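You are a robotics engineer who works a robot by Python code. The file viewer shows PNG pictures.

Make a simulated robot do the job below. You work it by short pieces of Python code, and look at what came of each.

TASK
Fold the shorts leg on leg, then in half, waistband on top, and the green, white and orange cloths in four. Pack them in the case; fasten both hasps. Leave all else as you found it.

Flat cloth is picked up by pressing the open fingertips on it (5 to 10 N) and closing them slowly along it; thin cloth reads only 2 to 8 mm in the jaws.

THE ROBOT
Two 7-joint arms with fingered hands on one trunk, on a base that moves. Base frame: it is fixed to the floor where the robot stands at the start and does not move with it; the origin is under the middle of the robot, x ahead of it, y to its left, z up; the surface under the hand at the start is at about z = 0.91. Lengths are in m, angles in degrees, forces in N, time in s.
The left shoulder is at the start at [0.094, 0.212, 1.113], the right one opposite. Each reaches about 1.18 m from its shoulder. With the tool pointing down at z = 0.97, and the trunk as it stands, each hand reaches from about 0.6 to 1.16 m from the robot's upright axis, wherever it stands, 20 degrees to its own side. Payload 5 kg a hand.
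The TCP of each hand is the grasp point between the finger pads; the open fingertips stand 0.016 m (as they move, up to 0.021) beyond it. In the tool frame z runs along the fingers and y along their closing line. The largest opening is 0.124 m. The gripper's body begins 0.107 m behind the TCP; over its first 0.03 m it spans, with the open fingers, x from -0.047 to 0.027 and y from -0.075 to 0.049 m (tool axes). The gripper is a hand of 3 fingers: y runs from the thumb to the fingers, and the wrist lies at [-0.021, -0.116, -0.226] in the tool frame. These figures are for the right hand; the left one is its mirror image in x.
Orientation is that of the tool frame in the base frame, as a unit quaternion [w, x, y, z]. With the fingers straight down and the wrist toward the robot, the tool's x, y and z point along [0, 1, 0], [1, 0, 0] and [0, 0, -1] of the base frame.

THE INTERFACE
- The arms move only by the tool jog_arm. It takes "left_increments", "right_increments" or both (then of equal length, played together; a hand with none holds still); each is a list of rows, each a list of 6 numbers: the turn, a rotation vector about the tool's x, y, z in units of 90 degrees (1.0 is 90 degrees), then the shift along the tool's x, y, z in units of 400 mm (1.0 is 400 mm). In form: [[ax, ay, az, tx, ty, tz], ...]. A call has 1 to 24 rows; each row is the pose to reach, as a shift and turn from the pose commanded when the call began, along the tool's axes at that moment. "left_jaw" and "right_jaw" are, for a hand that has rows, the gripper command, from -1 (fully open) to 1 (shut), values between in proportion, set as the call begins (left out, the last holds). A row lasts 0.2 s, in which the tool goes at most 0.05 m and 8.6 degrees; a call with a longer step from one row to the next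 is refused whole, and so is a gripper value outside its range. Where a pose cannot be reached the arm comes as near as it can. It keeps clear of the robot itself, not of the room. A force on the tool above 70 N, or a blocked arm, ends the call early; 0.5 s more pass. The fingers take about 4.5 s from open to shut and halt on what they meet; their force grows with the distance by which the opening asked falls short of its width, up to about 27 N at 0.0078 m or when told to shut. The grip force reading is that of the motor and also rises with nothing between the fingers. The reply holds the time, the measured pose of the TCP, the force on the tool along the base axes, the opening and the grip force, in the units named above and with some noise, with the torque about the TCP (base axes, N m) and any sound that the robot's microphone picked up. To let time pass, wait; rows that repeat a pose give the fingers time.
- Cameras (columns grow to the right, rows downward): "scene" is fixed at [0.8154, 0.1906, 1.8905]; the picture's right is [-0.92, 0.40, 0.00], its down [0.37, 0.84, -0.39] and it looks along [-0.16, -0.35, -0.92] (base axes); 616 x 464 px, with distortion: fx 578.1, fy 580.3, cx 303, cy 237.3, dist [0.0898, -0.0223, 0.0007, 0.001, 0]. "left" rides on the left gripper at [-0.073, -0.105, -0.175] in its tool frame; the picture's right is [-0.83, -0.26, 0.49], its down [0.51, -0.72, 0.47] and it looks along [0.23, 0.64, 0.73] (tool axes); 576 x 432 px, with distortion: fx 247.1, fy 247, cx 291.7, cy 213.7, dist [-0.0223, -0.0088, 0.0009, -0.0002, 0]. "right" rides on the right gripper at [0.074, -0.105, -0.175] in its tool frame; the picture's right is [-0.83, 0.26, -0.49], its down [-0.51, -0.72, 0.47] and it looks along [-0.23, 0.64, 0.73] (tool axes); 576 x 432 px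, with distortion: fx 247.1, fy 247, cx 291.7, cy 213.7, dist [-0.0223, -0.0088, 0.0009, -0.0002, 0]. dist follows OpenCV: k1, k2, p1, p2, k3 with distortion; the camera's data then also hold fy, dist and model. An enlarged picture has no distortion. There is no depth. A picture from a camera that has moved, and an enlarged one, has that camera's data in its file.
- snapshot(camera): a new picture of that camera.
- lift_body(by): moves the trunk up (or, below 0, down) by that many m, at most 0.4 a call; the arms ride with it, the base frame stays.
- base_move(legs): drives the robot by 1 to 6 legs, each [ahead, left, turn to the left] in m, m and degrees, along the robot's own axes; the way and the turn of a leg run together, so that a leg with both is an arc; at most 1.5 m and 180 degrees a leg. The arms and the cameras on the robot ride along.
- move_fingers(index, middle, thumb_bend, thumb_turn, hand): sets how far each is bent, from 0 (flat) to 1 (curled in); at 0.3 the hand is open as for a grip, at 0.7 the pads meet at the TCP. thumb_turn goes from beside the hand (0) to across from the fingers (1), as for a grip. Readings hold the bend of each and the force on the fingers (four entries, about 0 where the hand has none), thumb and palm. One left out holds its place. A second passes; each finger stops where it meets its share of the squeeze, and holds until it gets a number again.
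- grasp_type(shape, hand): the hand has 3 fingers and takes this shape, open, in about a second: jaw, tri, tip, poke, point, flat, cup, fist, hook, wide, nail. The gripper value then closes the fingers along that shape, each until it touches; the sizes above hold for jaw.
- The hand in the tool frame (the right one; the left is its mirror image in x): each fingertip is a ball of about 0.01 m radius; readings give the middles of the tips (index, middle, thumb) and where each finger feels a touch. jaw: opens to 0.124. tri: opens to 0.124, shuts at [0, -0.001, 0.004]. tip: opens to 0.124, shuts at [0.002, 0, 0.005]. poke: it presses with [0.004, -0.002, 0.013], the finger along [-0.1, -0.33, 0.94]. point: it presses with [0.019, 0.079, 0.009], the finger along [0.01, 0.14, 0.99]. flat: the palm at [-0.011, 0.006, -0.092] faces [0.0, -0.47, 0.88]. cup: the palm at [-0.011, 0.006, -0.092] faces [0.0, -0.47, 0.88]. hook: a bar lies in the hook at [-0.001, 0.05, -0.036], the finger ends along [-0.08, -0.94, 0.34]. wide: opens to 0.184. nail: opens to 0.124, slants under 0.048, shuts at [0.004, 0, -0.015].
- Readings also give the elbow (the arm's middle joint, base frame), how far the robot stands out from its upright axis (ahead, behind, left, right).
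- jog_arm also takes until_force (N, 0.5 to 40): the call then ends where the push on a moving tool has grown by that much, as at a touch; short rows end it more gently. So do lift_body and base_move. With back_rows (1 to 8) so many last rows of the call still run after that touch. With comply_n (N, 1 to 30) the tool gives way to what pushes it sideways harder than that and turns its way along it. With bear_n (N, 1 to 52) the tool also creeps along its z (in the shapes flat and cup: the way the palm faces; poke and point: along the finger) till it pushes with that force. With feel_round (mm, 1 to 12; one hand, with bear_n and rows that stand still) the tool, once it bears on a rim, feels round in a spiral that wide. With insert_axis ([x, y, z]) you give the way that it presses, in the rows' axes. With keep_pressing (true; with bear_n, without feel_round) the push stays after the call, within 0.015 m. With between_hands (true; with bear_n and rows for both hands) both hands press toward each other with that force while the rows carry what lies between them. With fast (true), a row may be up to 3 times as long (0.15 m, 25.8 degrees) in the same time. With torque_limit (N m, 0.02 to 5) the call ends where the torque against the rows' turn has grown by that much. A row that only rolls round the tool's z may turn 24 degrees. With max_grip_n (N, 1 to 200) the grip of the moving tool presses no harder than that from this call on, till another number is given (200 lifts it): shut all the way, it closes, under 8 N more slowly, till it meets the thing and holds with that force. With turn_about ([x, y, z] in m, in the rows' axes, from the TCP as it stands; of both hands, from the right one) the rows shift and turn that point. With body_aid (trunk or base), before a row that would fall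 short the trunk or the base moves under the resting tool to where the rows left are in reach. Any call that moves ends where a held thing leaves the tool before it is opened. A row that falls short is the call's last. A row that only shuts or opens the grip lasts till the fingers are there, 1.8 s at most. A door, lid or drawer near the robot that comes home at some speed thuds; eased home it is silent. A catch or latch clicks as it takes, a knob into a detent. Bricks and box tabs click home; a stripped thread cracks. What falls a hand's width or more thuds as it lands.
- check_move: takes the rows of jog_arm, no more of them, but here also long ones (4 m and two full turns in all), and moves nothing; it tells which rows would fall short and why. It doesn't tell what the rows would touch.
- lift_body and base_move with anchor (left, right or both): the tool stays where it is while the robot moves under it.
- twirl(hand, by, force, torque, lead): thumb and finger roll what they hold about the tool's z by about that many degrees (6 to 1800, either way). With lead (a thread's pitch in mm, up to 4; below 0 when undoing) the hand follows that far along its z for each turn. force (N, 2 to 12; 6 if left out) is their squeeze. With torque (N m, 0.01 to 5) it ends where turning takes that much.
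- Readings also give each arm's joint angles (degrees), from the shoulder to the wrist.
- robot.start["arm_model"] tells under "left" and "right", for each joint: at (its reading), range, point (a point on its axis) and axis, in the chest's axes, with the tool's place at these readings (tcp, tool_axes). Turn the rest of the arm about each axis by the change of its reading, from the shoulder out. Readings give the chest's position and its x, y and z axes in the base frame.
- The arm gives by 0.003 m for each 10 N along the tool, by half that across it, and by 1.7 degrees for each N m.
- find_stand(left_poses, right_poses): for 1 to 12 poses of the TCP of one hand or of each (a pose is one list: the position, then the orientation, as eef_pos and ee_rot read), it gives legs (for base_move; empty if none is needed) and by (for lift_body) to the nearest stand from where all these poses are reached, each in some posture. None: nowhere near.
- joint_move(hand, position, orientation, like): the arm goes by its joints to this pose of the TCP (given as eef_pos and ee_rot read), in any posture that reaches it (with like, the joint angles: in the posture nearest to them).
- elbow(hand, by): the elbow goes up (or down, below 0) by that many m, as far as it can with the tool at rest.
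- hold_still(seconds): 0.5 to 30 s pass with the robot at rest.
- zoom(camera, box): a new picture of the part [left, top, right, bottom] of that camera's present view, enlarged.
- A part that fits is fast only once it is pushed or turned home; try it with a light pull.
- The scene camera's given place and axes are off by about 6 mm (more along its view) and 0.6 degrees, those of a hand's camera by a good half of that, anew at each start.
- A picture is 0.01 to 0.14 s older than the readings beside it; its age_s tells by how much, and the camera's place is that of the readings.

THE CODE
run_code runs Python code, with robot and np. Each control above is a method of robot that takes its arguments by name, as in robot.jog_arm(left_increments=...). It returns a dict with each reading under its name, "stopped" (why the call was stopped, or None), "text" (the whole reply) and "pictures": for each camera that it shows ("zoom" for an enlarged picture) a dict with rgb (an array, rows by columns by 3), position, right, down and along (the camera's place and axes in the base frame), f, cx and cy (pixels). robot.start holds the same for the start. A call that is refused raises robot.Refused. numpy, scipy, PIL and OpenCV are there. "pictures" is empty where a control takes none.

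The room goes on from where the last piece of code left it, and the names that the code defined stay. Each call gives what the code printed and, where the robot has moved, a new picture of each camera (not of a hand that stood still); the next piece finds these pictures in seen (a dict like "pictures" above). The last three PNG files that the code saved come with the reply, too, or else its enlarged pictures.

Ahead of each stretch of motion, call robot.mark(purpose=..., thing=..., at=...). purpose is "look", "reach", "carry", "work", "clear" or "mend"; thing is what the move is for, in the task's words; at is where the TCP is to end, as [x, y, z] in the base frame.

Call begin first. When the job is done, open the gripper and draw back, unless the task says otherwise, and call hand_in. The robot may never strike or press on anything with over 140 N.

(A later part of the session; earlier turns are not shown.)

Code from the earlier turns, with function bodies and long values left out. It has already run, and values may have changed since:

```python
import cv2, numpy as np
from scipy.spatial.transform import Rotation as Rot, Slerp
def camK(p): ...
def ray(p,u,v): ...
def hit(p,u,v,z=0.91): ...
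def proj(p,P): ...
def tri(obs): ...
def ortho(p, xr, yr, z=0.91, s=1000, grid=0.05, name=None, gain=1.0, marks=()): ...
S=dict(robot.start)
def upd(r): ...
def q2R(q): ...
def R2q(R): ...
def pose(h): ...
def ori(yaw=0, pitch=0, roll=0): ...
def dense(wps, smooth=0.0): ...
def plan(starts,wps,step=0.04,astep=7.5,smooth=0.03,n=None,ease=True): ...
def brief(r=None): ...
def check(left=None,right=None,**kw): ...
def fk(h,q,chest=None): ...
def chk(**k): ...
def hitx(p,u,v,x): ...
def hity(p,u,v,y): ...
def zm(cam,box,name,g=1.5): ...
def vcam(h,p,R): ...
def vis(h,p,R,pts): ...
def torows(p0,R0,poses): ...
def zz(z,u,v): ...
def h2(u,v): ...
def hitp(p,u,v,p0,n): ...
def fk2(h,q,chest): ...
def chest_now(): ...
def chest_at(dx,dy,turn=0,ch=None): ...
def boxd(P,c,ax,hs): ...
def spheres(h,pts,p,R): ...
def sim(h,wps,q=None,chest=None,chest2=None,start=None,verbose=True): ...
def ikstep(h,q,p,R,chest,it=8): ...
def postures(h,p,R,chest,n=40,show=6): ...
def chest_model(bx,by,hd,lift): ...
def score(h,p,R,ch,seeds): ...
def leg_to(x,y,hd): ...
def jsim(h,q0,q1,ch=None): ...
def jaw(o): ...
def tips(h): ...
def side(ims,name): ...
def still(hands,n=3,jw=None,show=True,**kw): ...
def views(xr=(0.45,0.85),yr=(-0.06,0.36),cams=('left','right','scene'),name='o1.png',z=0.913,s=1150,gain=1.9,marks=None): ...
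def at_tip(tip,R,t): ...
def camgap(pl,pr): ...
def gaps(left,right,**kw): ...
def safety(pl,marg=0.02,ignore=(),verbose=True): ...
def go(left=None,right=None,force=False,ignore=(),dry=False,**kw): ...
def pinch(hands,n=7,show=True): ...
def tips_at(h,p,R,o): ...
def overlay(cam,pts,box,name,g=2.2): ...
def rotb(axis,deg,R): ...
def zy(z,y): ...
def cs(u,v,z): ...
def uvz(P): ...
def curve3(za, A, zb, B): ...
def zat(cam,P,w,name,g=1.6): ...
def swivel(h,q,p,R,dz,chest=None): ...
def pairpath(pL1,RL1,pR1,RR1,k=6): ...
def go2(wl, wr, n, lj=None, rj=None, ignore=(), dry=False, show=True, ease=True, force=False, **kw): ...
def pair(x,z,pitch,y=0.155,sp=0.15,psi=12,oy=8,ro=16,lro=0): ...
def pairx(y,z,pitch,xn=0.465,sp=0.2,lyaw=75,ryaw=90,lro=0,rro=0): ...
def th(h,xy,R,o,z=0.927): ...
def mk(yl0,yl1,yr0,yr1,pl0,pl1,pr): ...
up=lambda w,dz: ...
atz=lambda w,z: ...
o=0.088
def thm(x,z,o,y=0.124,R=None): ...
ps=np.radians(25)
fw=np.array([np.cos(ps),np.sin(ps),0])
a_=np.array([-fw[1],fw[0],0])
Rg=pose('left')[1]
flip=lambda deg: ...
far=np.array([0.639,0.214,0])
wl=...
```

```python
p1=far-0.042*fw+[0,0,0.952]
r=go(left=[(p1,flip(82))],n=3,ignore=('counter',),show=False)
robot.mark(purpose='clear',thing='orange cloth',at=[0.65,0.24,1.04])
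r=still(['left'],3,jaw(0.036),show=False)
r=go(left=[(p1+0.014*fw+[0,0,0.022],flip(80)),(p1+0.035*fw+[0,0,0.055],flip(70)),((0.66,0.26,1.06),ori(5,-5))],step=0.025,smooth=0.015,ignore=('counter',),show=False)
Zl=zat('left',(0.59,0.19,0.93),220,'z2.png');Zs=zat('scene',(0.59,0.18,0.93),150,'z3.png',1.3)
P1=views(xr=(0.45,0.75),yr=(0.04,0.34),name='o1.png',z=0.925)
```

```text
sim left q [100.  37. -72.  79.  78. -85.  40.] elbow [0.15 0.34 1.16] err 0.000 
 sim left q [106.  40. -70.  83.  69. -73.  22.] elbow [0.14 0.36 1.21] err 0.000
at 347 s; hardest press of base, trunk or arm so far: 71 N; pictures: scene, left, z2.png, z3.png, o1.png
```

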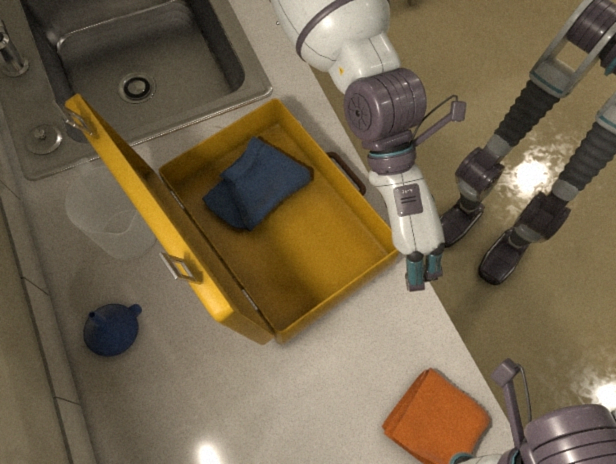

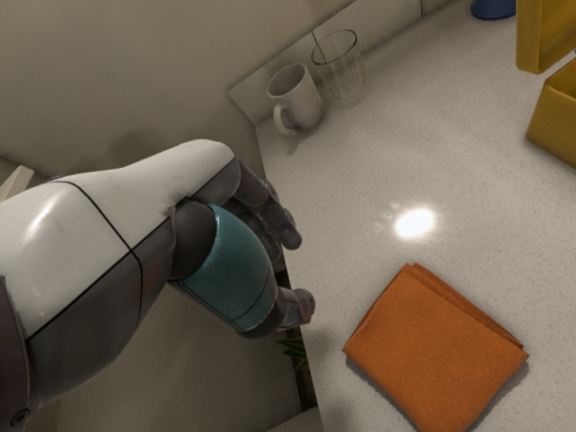

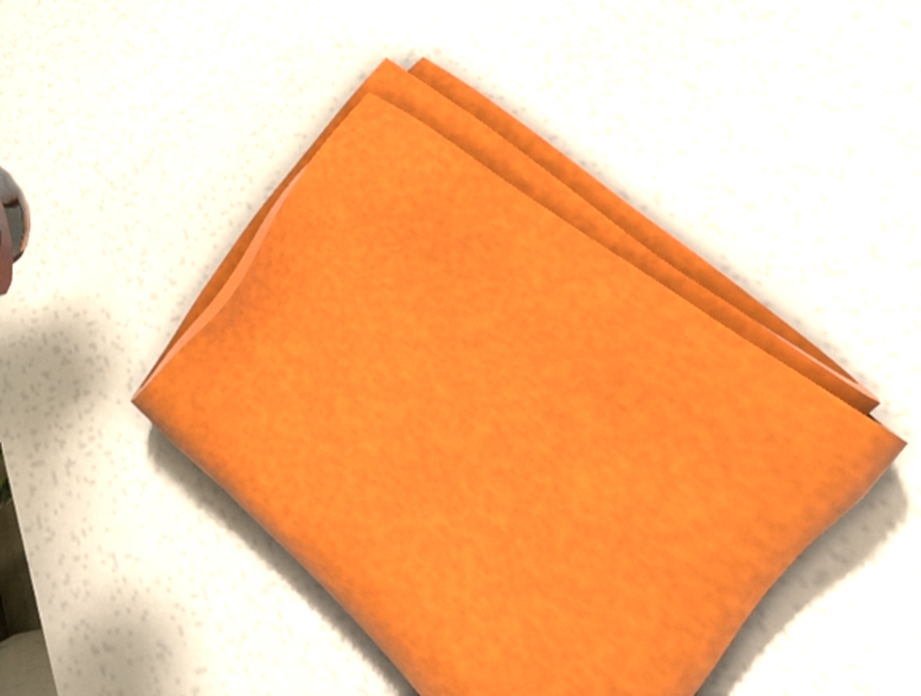

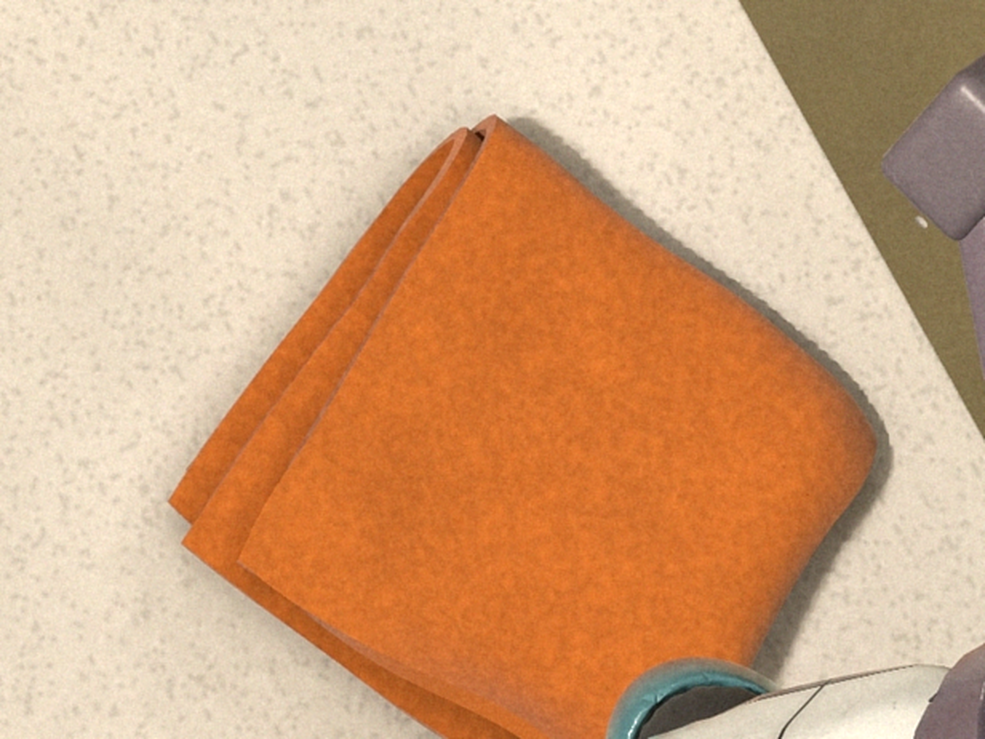

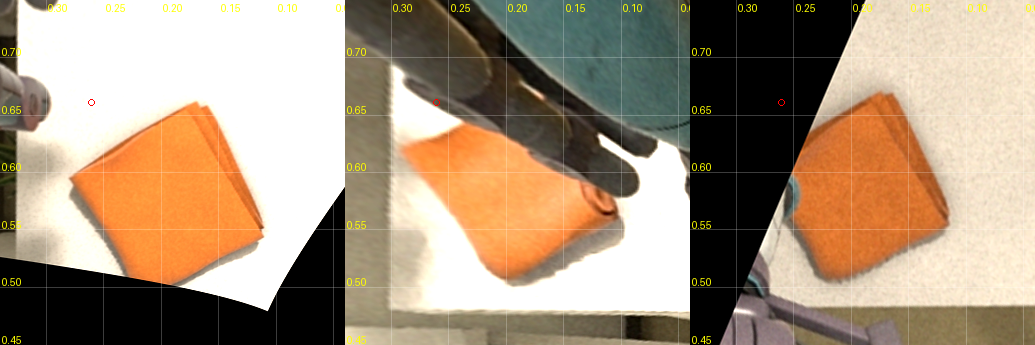

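```python
def fng(h,P,R,o):
    sg=1 if h=='right' else -1
    return at_tip(P,R,(-sg*0.0035,o/2+0.01,0.005))
face=np.array([0.531,0.167,0]);F0=face+0.043*fw
Rd=ori(22,32);o=0.124
w0=fng('left',F0+[0,0,0.955],Rd,o)
print(np.round(tips_at('left',*w0,o),3))
wl=[((0.56,0.21,1.03),ori(14,20)),(w0[0]+[-0.008,-0.003,0.04],Rd),w0]
robot.mark(purpose='reach',thing='orange cloth',at=[float(x) for x in w0[0]])
sim('left',wl+[fng('left',(0.484,0.16,0.937),ori(0,45),o),fng('left',(0.474,0.16,0.933),ori(0,52),0)])
```

```text
[[0.574 0.175 0.955]
 [0.566 0.196 0.955]
 [0.457 0.136 0.88 ]]
    left [0.56 0.21 1.03] q [ 91.  57. -68. 118.  33. -61.  58.] elbow [-0.01  0.4   1.15] err 0.000
    left [0.504 0.155 0.961] q [ 76.  56. -70. 130.  -1. -70.  79.] elbow [-0.04  0.39  1.08] err 0.000
    left [0.512 0.158 0.921] q [ 73.  55. -71. 127.  -6. -68.  80.] elbow [-0.04  0.38  1.06] err 0.000
    left [0.43  0.156 0.89 ] q [ 56.  70. -68. 128. -44. -34. 105.] elbow [-0.18  0.39  1.1 ] err 0.000
    left [0.464 0.156 0.928] q [ 56.  67. -64. 126. -50. -35. 109.] elbow [-0.16  0.39  1.08] err 0.000
   clear {'shelf': (0.041, 'elbow'), 'lowunit': (0.071, 'fore1'), 'counter': (0.035, 'thumb')}
at 347 s; hardest press of base, trunk or arm so far: 71 N; pictures: none, as the robot has not moved
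```

```python
r=go(left=wl,lj=-1,ignore=('counter',),n=16,show=False)
print(S['left_opening'],np.round(tips('left'),3))
r=go(left=[fng('left',F0+[0,0,0.928],Rd,o)],n=6,ease=False,ignore=('counter',),until_force=2.5)
print(np.round(tips('left'),3))
Zl=zat('left',(0.55,0.17,0.92),260,'z2.png');Zr=zat('right',(0.55,0.17,0.92),200,'z3.png')
```

```text
sim left q [ 73.  55. -71. 127.  -6. -68.  80.] elbow [-0.04  0.38  1.06] err 0.000 
0.1182 [[0.572 0.172 0.953]
 [0.565 0.195 0.955]
 [0.456 0.136 0.881]]
 sim left q [ 71.  54. -72. 125.  -9. -66.  82.] elbow [-0.04  0.38  1.06] err 0.000 
t 352.6 stopped: stopped in row 6 (left hand): the force on the tool changed by as much as was asked; the commanded pose now lies on the row's line, as far along as the tool got
  left [0.5119 0.1582 0.9016] y [0.78 0.31 0.54] z [ 0.49  0.2  -0.84] F [-0.4, 0.2, 2.0] open 0.1221 grip 0.0 ff [0.1, 0.1, 0.0, 0.0, 0.1, 0.0] j [71.8, 54.7, -72.2, 125.7, -8.5, -66.5, 81.9]
  right [ 0.5301 -0.0243  1.0553] y [0.31 0.94 0.17] z [-0.08  0.21 -0.98] F [0.1, 0.2, -0.6] open 0.0234 grip 0.2 ff [0.1, 0.0, 0.0, 0.0, 0.0, 0.0] j [129.5, 49.7, -108.1, 119.7, 78.6, -33.3, 31.9]
  | left joints allow a turn about the tool's z of: [80.0, -70.0]
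  | hardest press of base, trunk or arm so far: 71 N
  | stops so far: 2
  | stopped in row 6 (left hand): the force on the tool changed by as much as was asked; the commanded pose now lies on the row's line, as far along as the tool got
[[0.574 0.174 0.936]
 [0.565 0.196 0.936]
 [0.456 0.136 0.861]]
at 353 s; hardest press of base, trunk or arm so far: 71 N; pictures: scene, left, z2.png, z3.png
```

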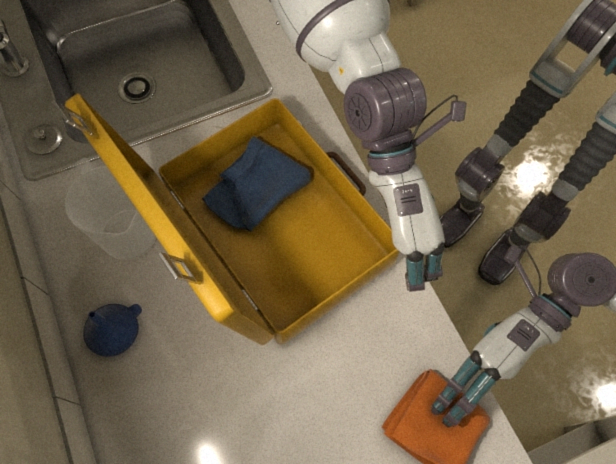

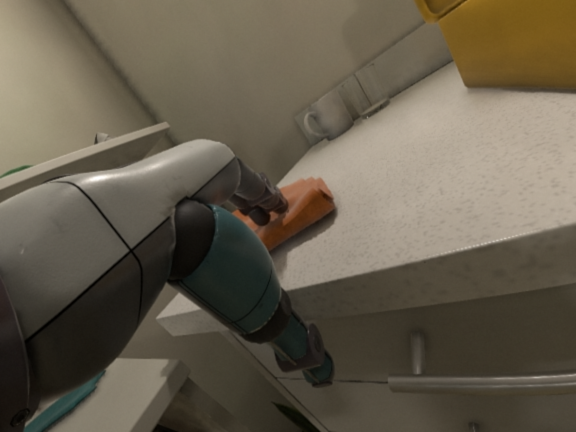

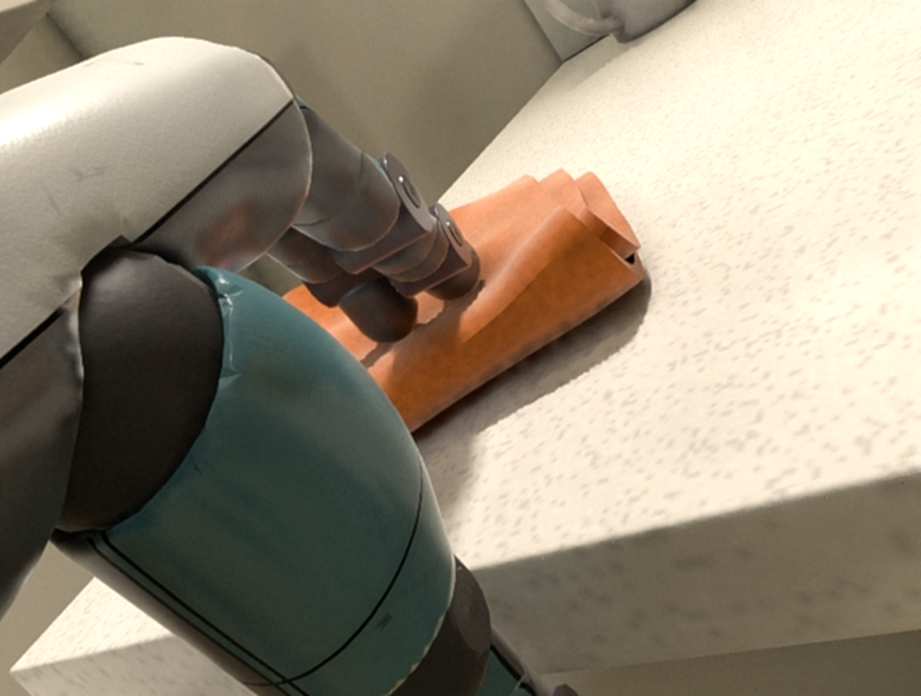

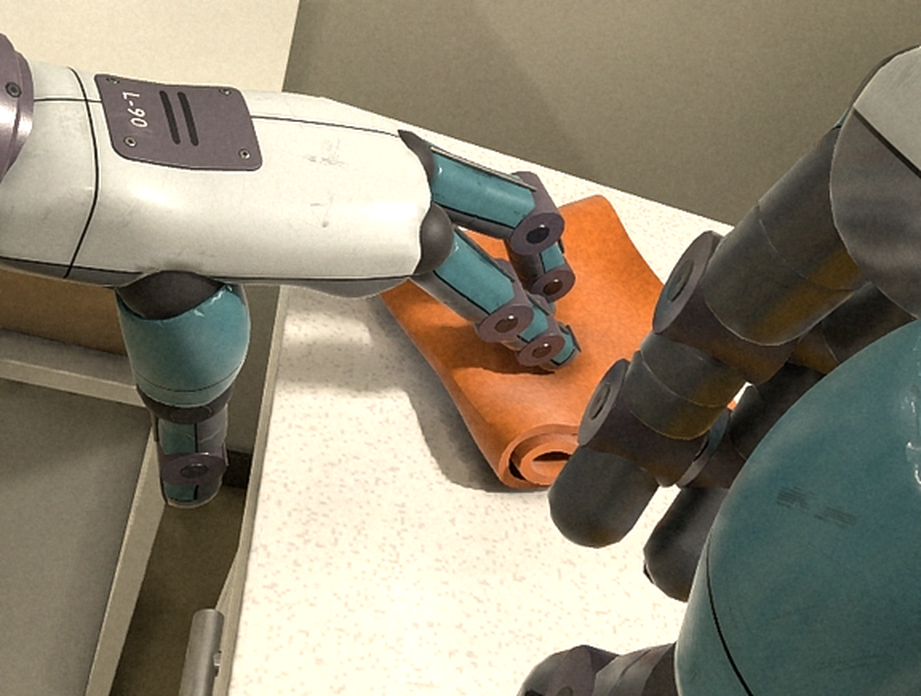

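```python
o=0.122
wl=[fng('left',(0.57+(0.484-0.57)*s,0.185+(0.16-0.185)*s,0.9345),ori(22-22*s,32+15*s),o) for s in (0.1,0.33,0.66,1)]
robot.mark(purpose='work',thing='orange cloth',at=[float(x) for x in wl[-1][0]])
r=go(left=wl,step=0.016,astep=4,ignore=('counter',))
print(np.round(tips('left'),3))
Zl=zat('left',(0.48,0.16,0.91),260,'z2.png');Zr=zat('right',(0.49,0.16,0.92),200,'z3.png');Zs=zat('scene',(0.49,0.16,0.92),150,'z1.png',1.3)
```

```text
sim left q [ 55.  70. -68. 127. -49. -35. 109.] elbow [-0.17  0.39  1.1 ] err 0.000 
t 354.7 stopped: None
  left [0.4325 0.1566 0.8867] y [0.68 0.01 0.73] z [ 0.73  0.   -0.68] F [-0.4, 0.7, 3.5] open 0.1188 grip 0.0 ff [0.0, 0.0, 0.1, 0.1, 0.0, 0.0] j [56.1, 69.6, -68.6, 126.7, -49.5, -35.6, 109.5]
  right [ 0.53   -0.0242  1.0554] y [0.31 0.94 0.17] z [-0.08  0.21 -0.98] F [0.0, -0.1, -0.6] open 0.0234 grip 0.0 ff [0.0, 0.1, 0.0, 0.0, 0.1, 0.1] j [129.6, 49.8, -108.0, 119.8, 78.7, -33.4, 31.9]
  | left joints allow a turn about the tool's z of: [40.0, -140.0]
  | hardest press of base, trunk or arm so far: 71 N
  | stops so far: 2
[[0.484 0.148 0.936]
 [0.485 0.172 0.936]
 [0.385 0.156 0.832]]
at 355 s; hardest press of base, trunk or arm so far: 71 N; pictures: scene, left, z2.png, z3.png, z1.png
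```

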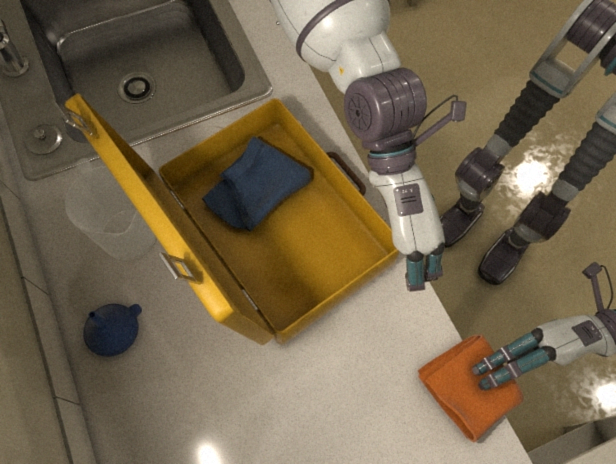

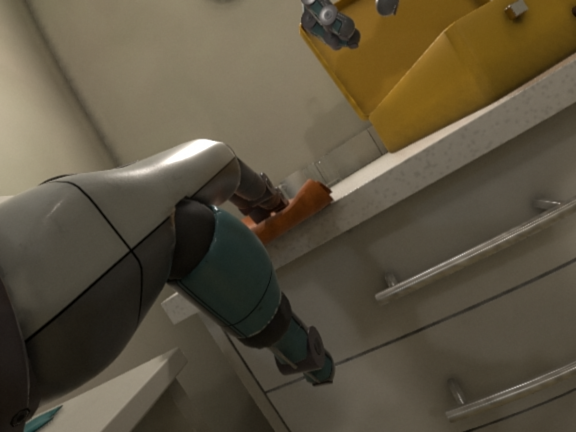

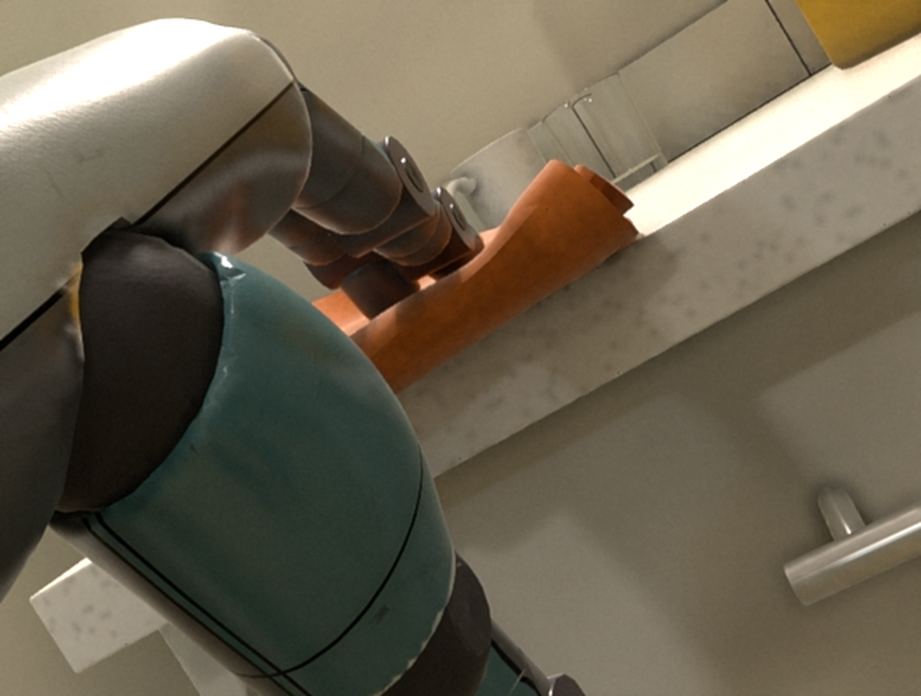

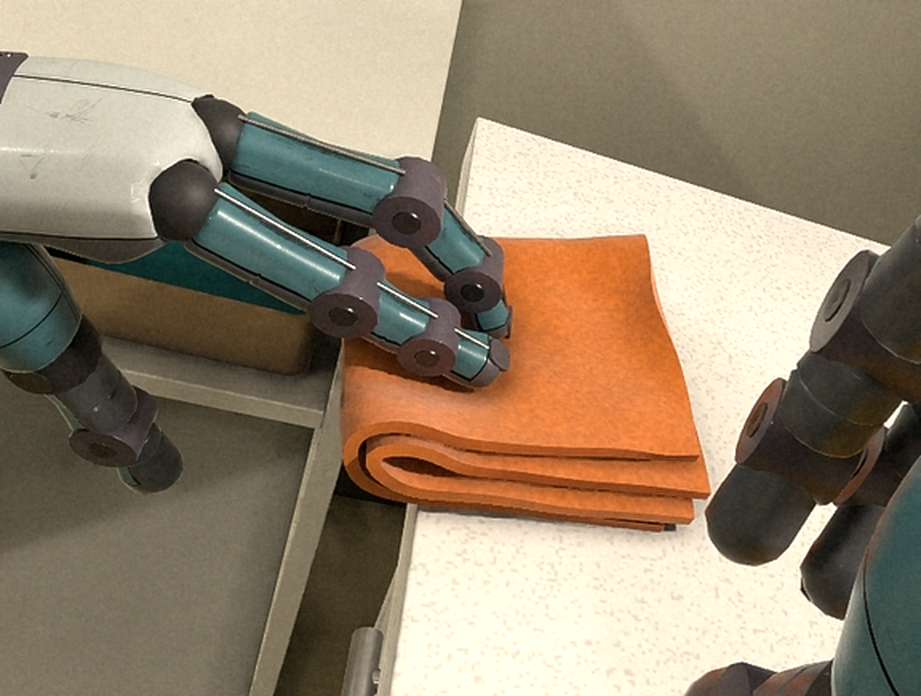

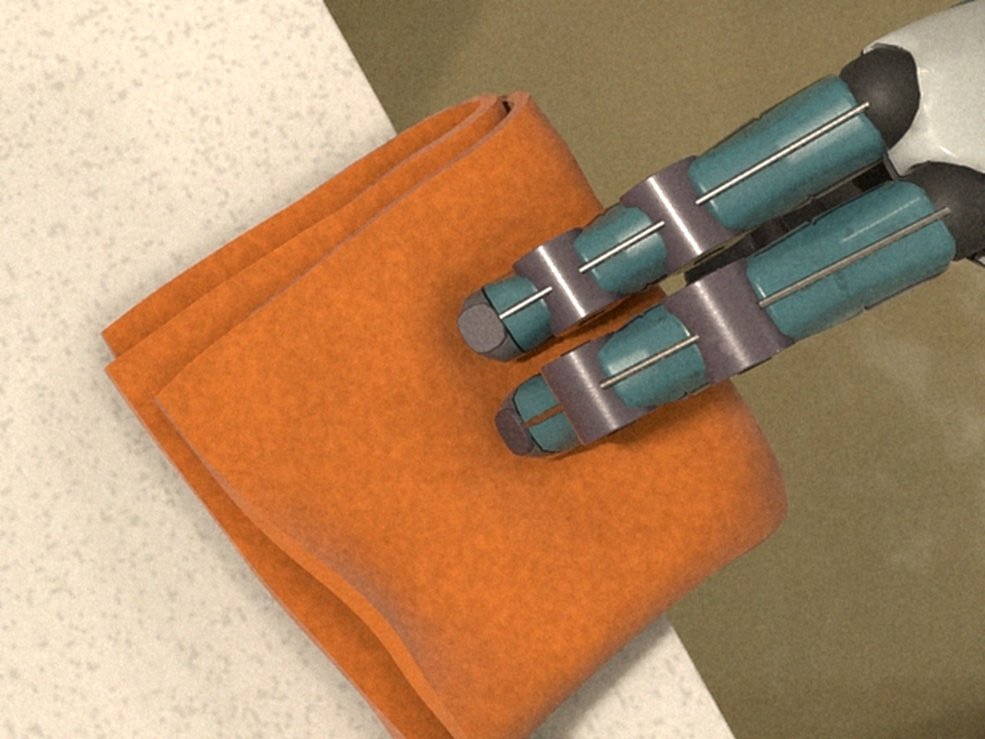

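```python
Rs=ori(0,55)
robot.mark(purpose='reach',thing='orange cloth',at=[0.464,0.157,0.932])
r=go(left=[fng('left',(0.481,0.16,0.940),Rs,0.05)],lj=jaw(0.05),n=12,ease=False,ignore=('counter',),show=False)
print(S['left_opening'],np.round(tips('left'),3),S['left_ft_force'])
r=go(left=[fng('left',(0.475,0.16,0.939),Rs,0.004)],lj=1,n=8,ease=False,ignore=('counter',))
Zl=zat('left',(0.46,0.16,0.92),220,'z2.png');Zr=zat('right',(0.48,0.16,0.92),180,'z3.png')
```

```text
sim left q [ 53.  67. -64. 125. -60. -36. 117.] elbow [-0.17  0.38  1.07] err 0.000 
0.0528 [[0.482 0.148 0.939]
 [0.482 0.171 0.941]
 [0.439 0.156 0.882]] [0.0, 0.0, 1.1]
 sim left q [ 55.  67. -63. 126. -56. -35. 114.] elbow [-0.16  0.39  1.08] err 0.000 
t 359.7 stopped: None
  left [0.4639 0.1558 0.9324] y [0.57 0.   0.82] z [ 0.82 -0.   -0.57] F [0.2, 0.1, 2.2] open 0.0084 grip 14.5 ff [0.1, 0.1, 0.0, 0.0, 0.1, 0.1] j [56.5, 67.2, -65.6, 125.5, -56.7, -36.4, 114.8]
  right [ 0.5302 -0.0243  1.0554] y [0.31 0.94 0.17] z [-0.08  0.21 -0.98] F [-0.3, -0.4, -0.4] open 0.0234 grip 0.0 ff [0.0, 0.0, 0.0, 0.0, 0.0, 0.1] j [129.5, 49.7, -108.1, 119.8, 78.7, -33.3, 31.9]
  | left joints allow a turn about the tool's z of: [40.0, -150.0]
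  | hardest press of base, trunk or arm so far: 71 N
  | stops so far: 2
at 360 s; hardest press of base, trunk or arm so far: 71 N; pictures: scene, left, z2.png, z3.png
```

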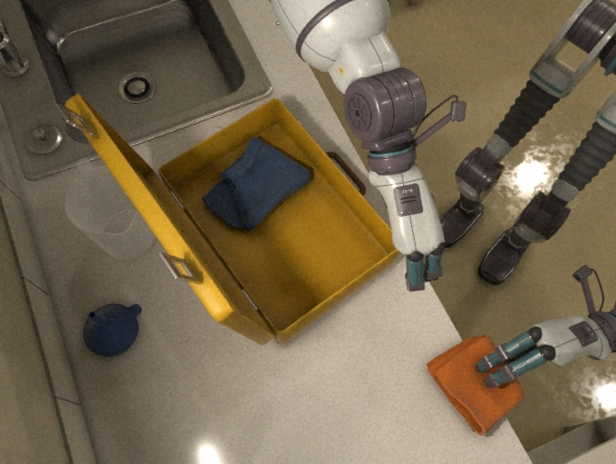

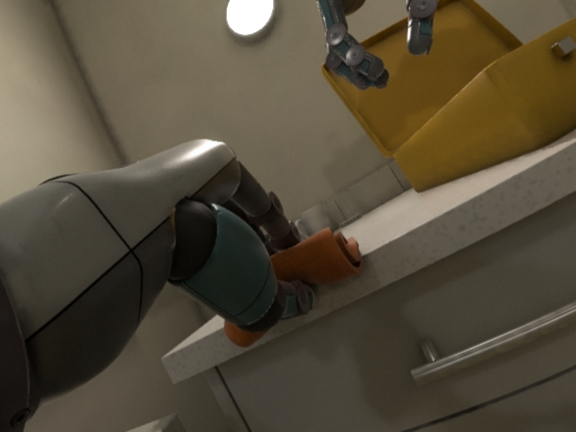

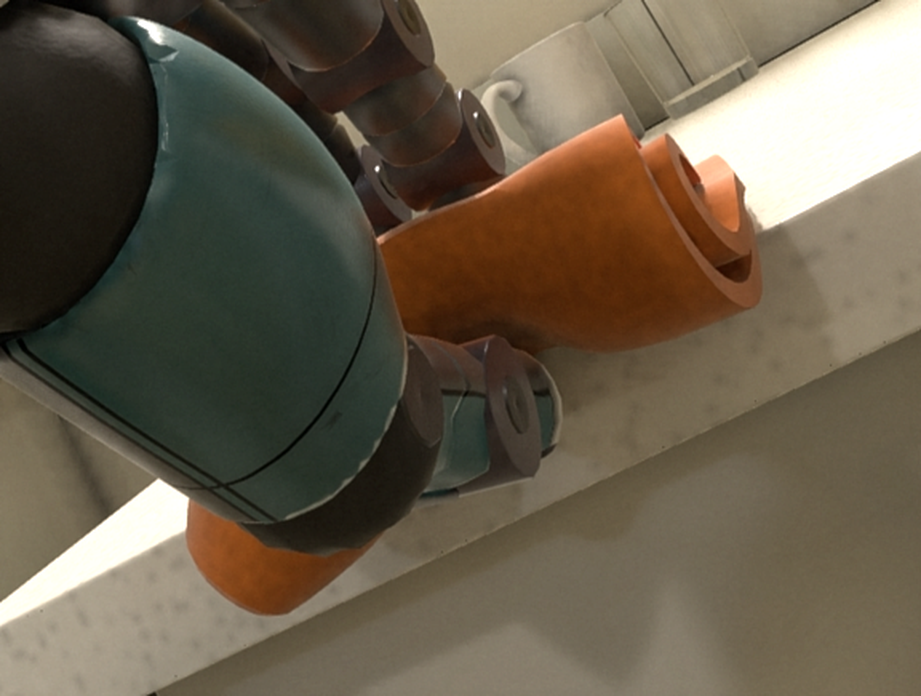

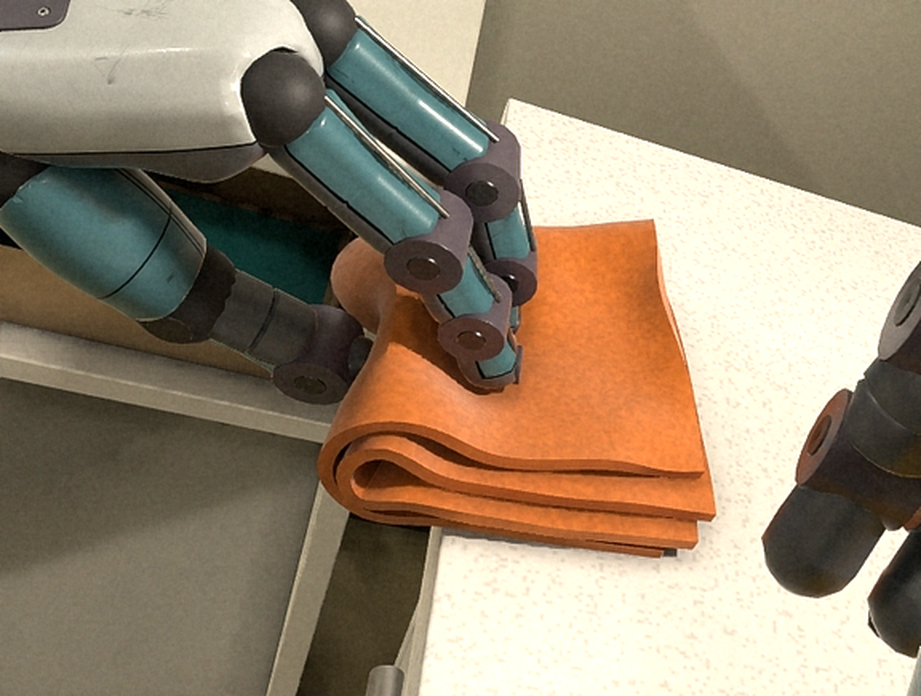

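```python
r=still(['left'],2,1,show=False);print(S['left_opening'],S['left_finger_force'])
wl=[((0.468,0.15,0.985),ori(-3,54)),((0.53,0.08,1.09),ori(-30,48)),(cs(0.13,0.08,1.10),ori(-62,44)),(cs(0.172,0.15,1.045),ori(-78,40))]
wr=[((0.52,-0.13,1.08),ori(70,10,8)),((0.51,-0.32,1.11),ori(72,8,5)),((0.52,-0.45,1.12),ori(72,6,3)),((0.53,-0.50,1.12),ori(70,5,0))]
go2(wl,wr,20,dry=True,ignore=('counter',));sim('left',wl+[(cs(0.175,0.135,0.985),ori(-78,32)),(cs(0.175,0.105,0.95),ori(-78,26))]);
```

```text
0.006 27.6
 sim left q [109.  17. -94.  69. -15.  49.  92.] elbow [0.29 0.23 1.2 ] err 0.000 {('shelf', 'elbow'): 0.026}
 sim right q [128. 107. -90. 127. 113. -65. -28.] elbow [ 0.17 -0.91  1.24] err 0.000 
 spacing 0.237..0.396 rows needed 17.0
    left [0.468 0.15  0.985] q [ 62.  70. -65. 129. -47. -32. 109.] elbow [-0.16  0.4   1.11] err 0.000
    left [0.53 0.08 1.09] q [100.  65. -86. 121. -15.  -1.  95.] elbow [-0.06  0.42  1.2 ] err 0.000
    left [ 0.658 -0.125  1.1  ] q [111.  33. -93.  93. -14.  26.  97.] elbow [0.19 0.33 1.23] err 0.000
    left [ 0.714 -0.185  1.045] q [108.  17. -93.  69. -15.  49.  92.] elbow [0.29 0.23 1.2 ] err 0.000
    left [ 0.714 -0.17   0.985] q [109.  15. -98.  67. -20.  49.  93.] elbow [0.29 0.22 1.2 ] err 0.000
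    left [ 0.708 -0.14   0.95 ] q [ 110.   16. -102.   67.  -23.   49.   95.] elbow [0.29 0.23 1.21] err 0.000
   clear {'shelf': (0.025, 'elbow'), 'lowunit': (0.087, 'fore1'), 'counter': (0.058, 'thumb'), 'case': (-0.02, 'thumb'), 'lid': (0.039, 'hand0')}
at 361 s; hardest press of base, trunk or arm so far: 71 N; pictures: scene
```

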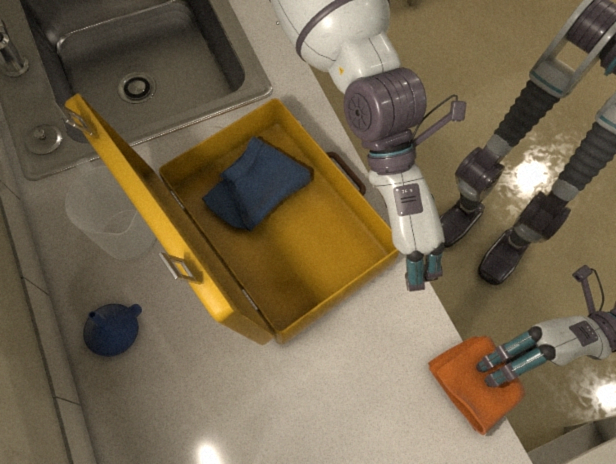

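```python
wl=[((0.475,0.15,0.985),ori(0,50)),((0.56,0.10,1.09),ori(-14,32)),(cs(0.13,0.06,1.10),ori(-50,26)),(cs(0.172,0.15,1.045),ori(-78,32))]
go2(wl,wr,20,dry=True,ignore=('counter',));sim('left',wl+[(cs(0.175,0.135,0.985),ori(-78,32)),(cs(0.175,0.105,0.95),ori(-78,26))]);
```

```text
sim left q [ 99.  14. -73.  70. 131. -56. -67.] elbow [0.28 0.21 1.14] err 0.000 {('shelf', 'elbow'): 0.026}
 sim right q [128. 107. -90. 127. 113. -65. -28.] elbow [ 0.17 -0.91  1.24] err 0.000 
 spacing 0.238..0.423 rows needed 18.0
    left [0.475 0.15  0.985] q [ 66.  69. -68. 130. -33. -36.  99.] elbow [-0.14  0.4   1.12] err 0.000
    left [0.56 0.1  1.09] q [110.  60. -89. 122.  37. -30.  54.] elbow [-0.02  0.42  1.24] err 0.000
    left [ 0.654 -0.106  1.1  ] q [119.  34. -96. 100. 111. -24. -21.] elbow [0.19 0.33 1.28] err 0.000
    left [ 0.714 -0.185  1.045] q [ 99.  14. -73.  70. 130. -56. -67.] elbow [0.28 0.21 1.14] err 0.000
    left [ 0.714 -0.17   0.985] q [ 94.  14. -71.  67. 128. -58. -71.] elbow [0.27 0.2  1.1 ] err 0.000
    left [ 0.708 -0.14   0.95 ] q [ 95.  15. -73.  67. 124. -59. -70.] elbow [0.27 0.21 1.1 ] err 0.000
   clear {'shelf': (0.026, 'elbow'), 'lowunit': (0.093, 'fore1'), 'counter': (0.058, 'thumb'), 'case': (-0.02, 'thumb'), 'lid': (0.039, 'hand0')}
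at 361 s; hardest press of base, trunk or arm so far: 71 N; pictures: none, as the robot has not moved
```

```python
robot.mark(purpose='carry',thing='orange cloth',at=[float(x) for x in cs(0.175,0.105,0.95)])
wl[-1]=(cs(0.172,0.15,1.03),ori(-78,34))
r=go2(wl,wr,23,ignore=('counter',),force=True)
Zl=zat('left',cs(0.172,0.17,0.97),280,'z2.png');Zr=zat('right',cs(0.172,0.17,0.97),160,'z3.png');Zs=zat('scene',cs(0.15,0.18,0.95),220,'z1.png',1.4)
```

```text
sim left q [ 97.  14. -72.  69. 131. -56. -69.] elbow [0.28 0.21 1.12] err 0.000 {('shelf', 'elbow'): 0.026}
 sim right q [127. 107. -89. 127. 114. -64. -28.] elbow [ 0.17 -0.91  1.24] err 0.000 
 spacing 0.236..0.419 rows needed 18.1
t 366.6 stopped: None
  left [ 0.7133 -0.1855  1.0285] y [ 0.17 -0.81  0.56] z [ 0.11 -0.54 -0.83] F [0.5, -0.1, 0.0] open 0.0 grip 27.3 ff [0.1, 0.0, 0.0, 0.0, 0.0, 0.0] j [98.5, 14.4, -74.6, 68.8, 133.9, -55.2, -70.5]
  right [ 0.5311 -0.5003  1.1203] y [0.34 0.94 0.08] z [ 0.03  0.08 -1.  ] F [0.0, 0.0, -0.8] open 0.0234 grip 0.1 ff [0.1, 0.1, 0.0, 0.0, 0.0, 0.0] j [142.7, 107.1, -101.0, 126.5, 110.9, -69.0, -26.2]
  | left joints allow a turn about the tool's z of: [110.0, -80.0]
  | right joints allow a turn about the tool's z of: [70.0, -150.0]
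  | hardest press of base, trunk or arm so far: 71 N
  | stops so far: 2
at 367 s; hardest press of base, trunk or arm so far: 71 N; pictures: scene, right, left, z2.png, z3.png, z1.png
```

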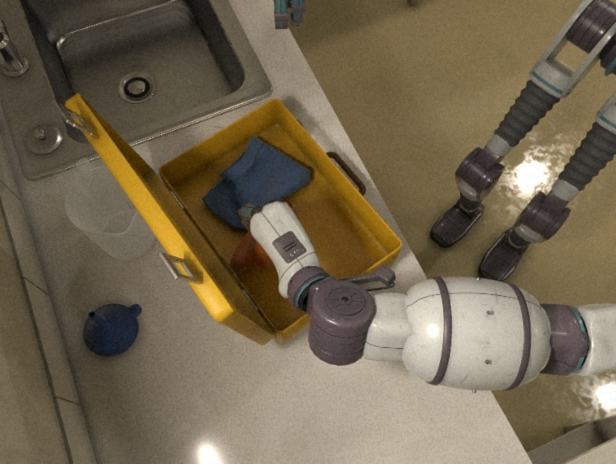

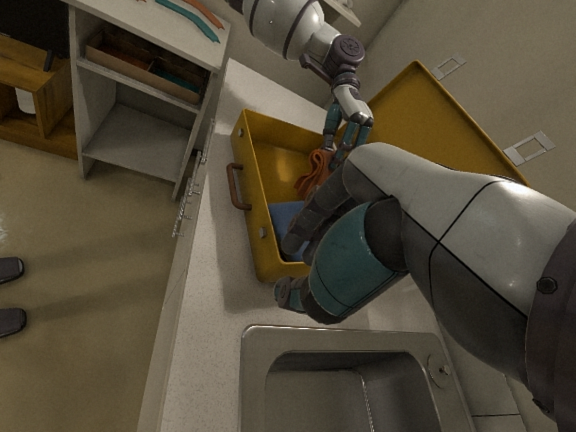

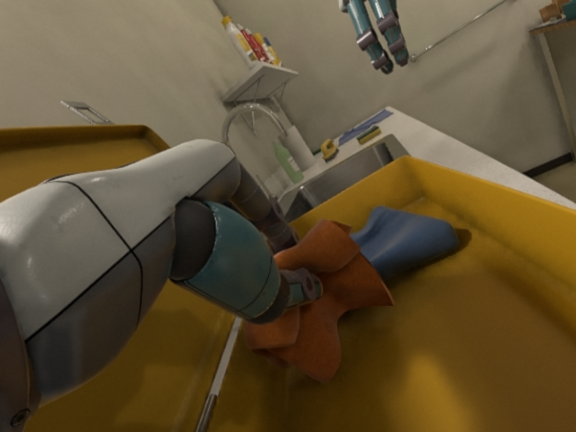

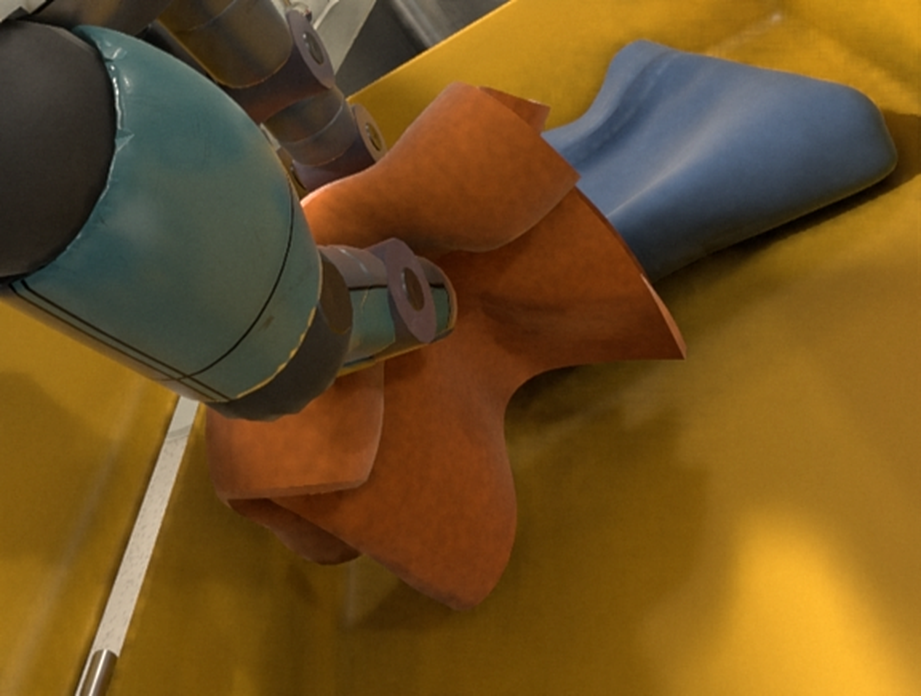

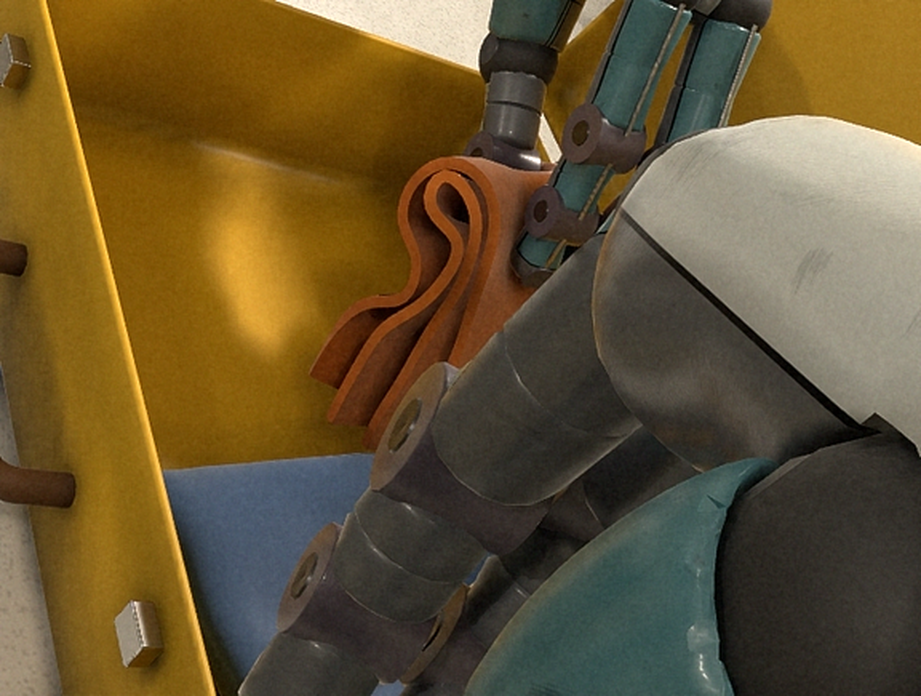

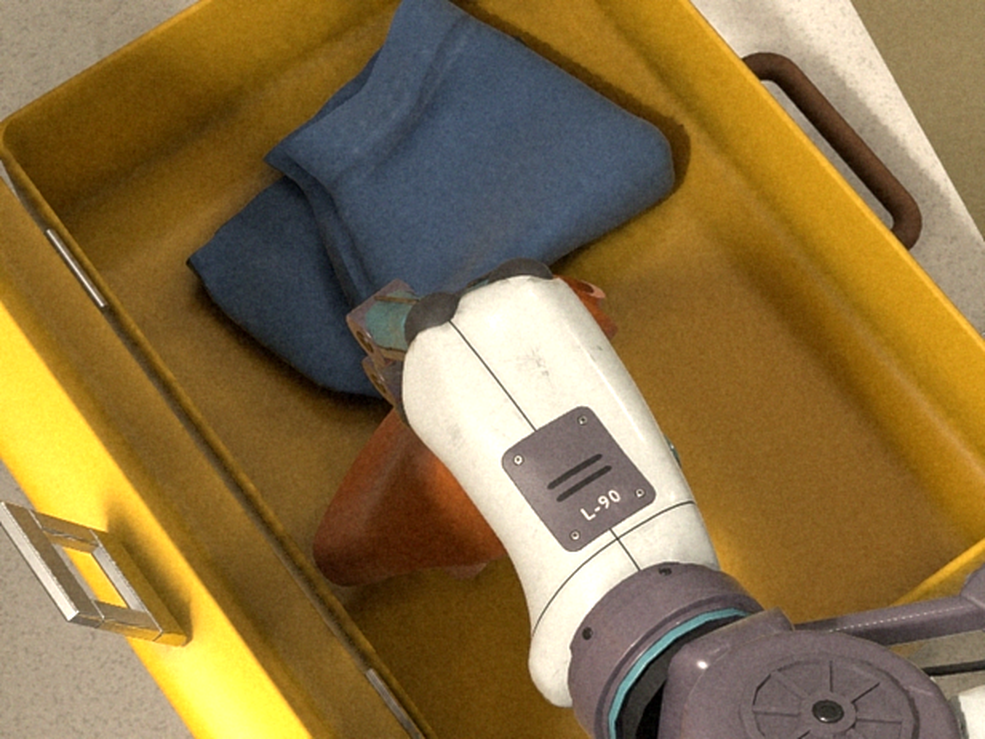

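```python
P,e=tri([zz(Zl,685,358),zz(Zr,310,375)]);print(uvz(P),e)
P,e=tri([zz(Zl,465,608),zz(Zs,470,575)]);print(uvz(P),e)
P,e=tri([zz(Zl,330,560),zz(Zs,330,580)]);print(uvz(P),e)
print(uvz(pose('left')[0]))
for u,v in ((330,390),(390,395),(530,265),(675,190)):print(uvz(hit(*zz(Zs,u,v),0.925)))
```

```text
[0.117 0.165 0.935] [0.0021632400159736407, 0.0021632400159737634]
[0.201 0.124 0.924] [0.0006621596952908218, 0.0006621596952908455]
[0.247 0.154 0.928] [0.0010788088356961038, 0.0010788088356960246]
[0.171 0.15  1.028]
[0.203 0.222 0.925]
[0.185 0.206 0.925]
[0.105 0.221 0.925]
[0.036 0.215 0.925]
at 367 s; hardest press of base, trunk or arm so far: 71 N; pictures: none, as the robot has not moved
```

```python
U=0.17
wl=[(cs(U,0.20,1.035),ori(-78,36)),(cs(U,0.197,1.023),ori(-78,37)),(cs(U,0.16,1.013),ori(-78,37)),(cs(U,0.125,0.995),ori(-78,32)),(cs(U,0.102,0.972),ori(-78,25)),(cs(U,0.096,0.956),ori(-78,21))]
r=go(left=wl,step=0.015,smooth=0.012,ignore=('case',))
Zl=zat('left',cs(0.172,0.15,0.94),280,'z2.png');Zr=zat('right',cs(0.172,0.15,0.94),160,'z3.png');Zs=zat('scene',cs(0.15,0.18,0.95),220,'z1.png',1.4)
```

```text
sim left q [ 96.  16. -74.  69. 119. -61. -65.] elbow [0.27 0.22 1.11] err 0.000 
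t 369.8 stopped: None
  left [ 0.701  -0.1329  0.9559] y [ 0.19 -0.91  0.36] z [ 0.08 -0.35 -0.93] F [0.1, -0.4, 0.9] open 0.0 grip 27.0 ff [0.1, 0.0, 0.1, 0.0, 0.0, 0.0] j [100.7, 17.0, -82.2, 69.0, 128.0, -56.1, -68.6]
  right [ 0.5308 -0.5004  1.1198] y [0.34 0.94 0.08] z [ 0.03  0.08 -1.  ] F [-0.1, 0.4, -1.1] open 0.0234 grip 0.0 ff [0.0, 0.0, 0.1, 0.0, 0.0, 0.1] j [142.6, 107.1, -101.1, 126.6, 110.9, -68.9, -26.2]
  | left joints allow a turn about the tool's z of: [110.0, -40.0]
  | hardest press of base, trunk or arm so far: 71 N
  | stops so far: 2
at 370 s; hardest press of base, trunk or arm so far: 71 N; pictures: scene, left, z2.png, z3.png, z1.png
```

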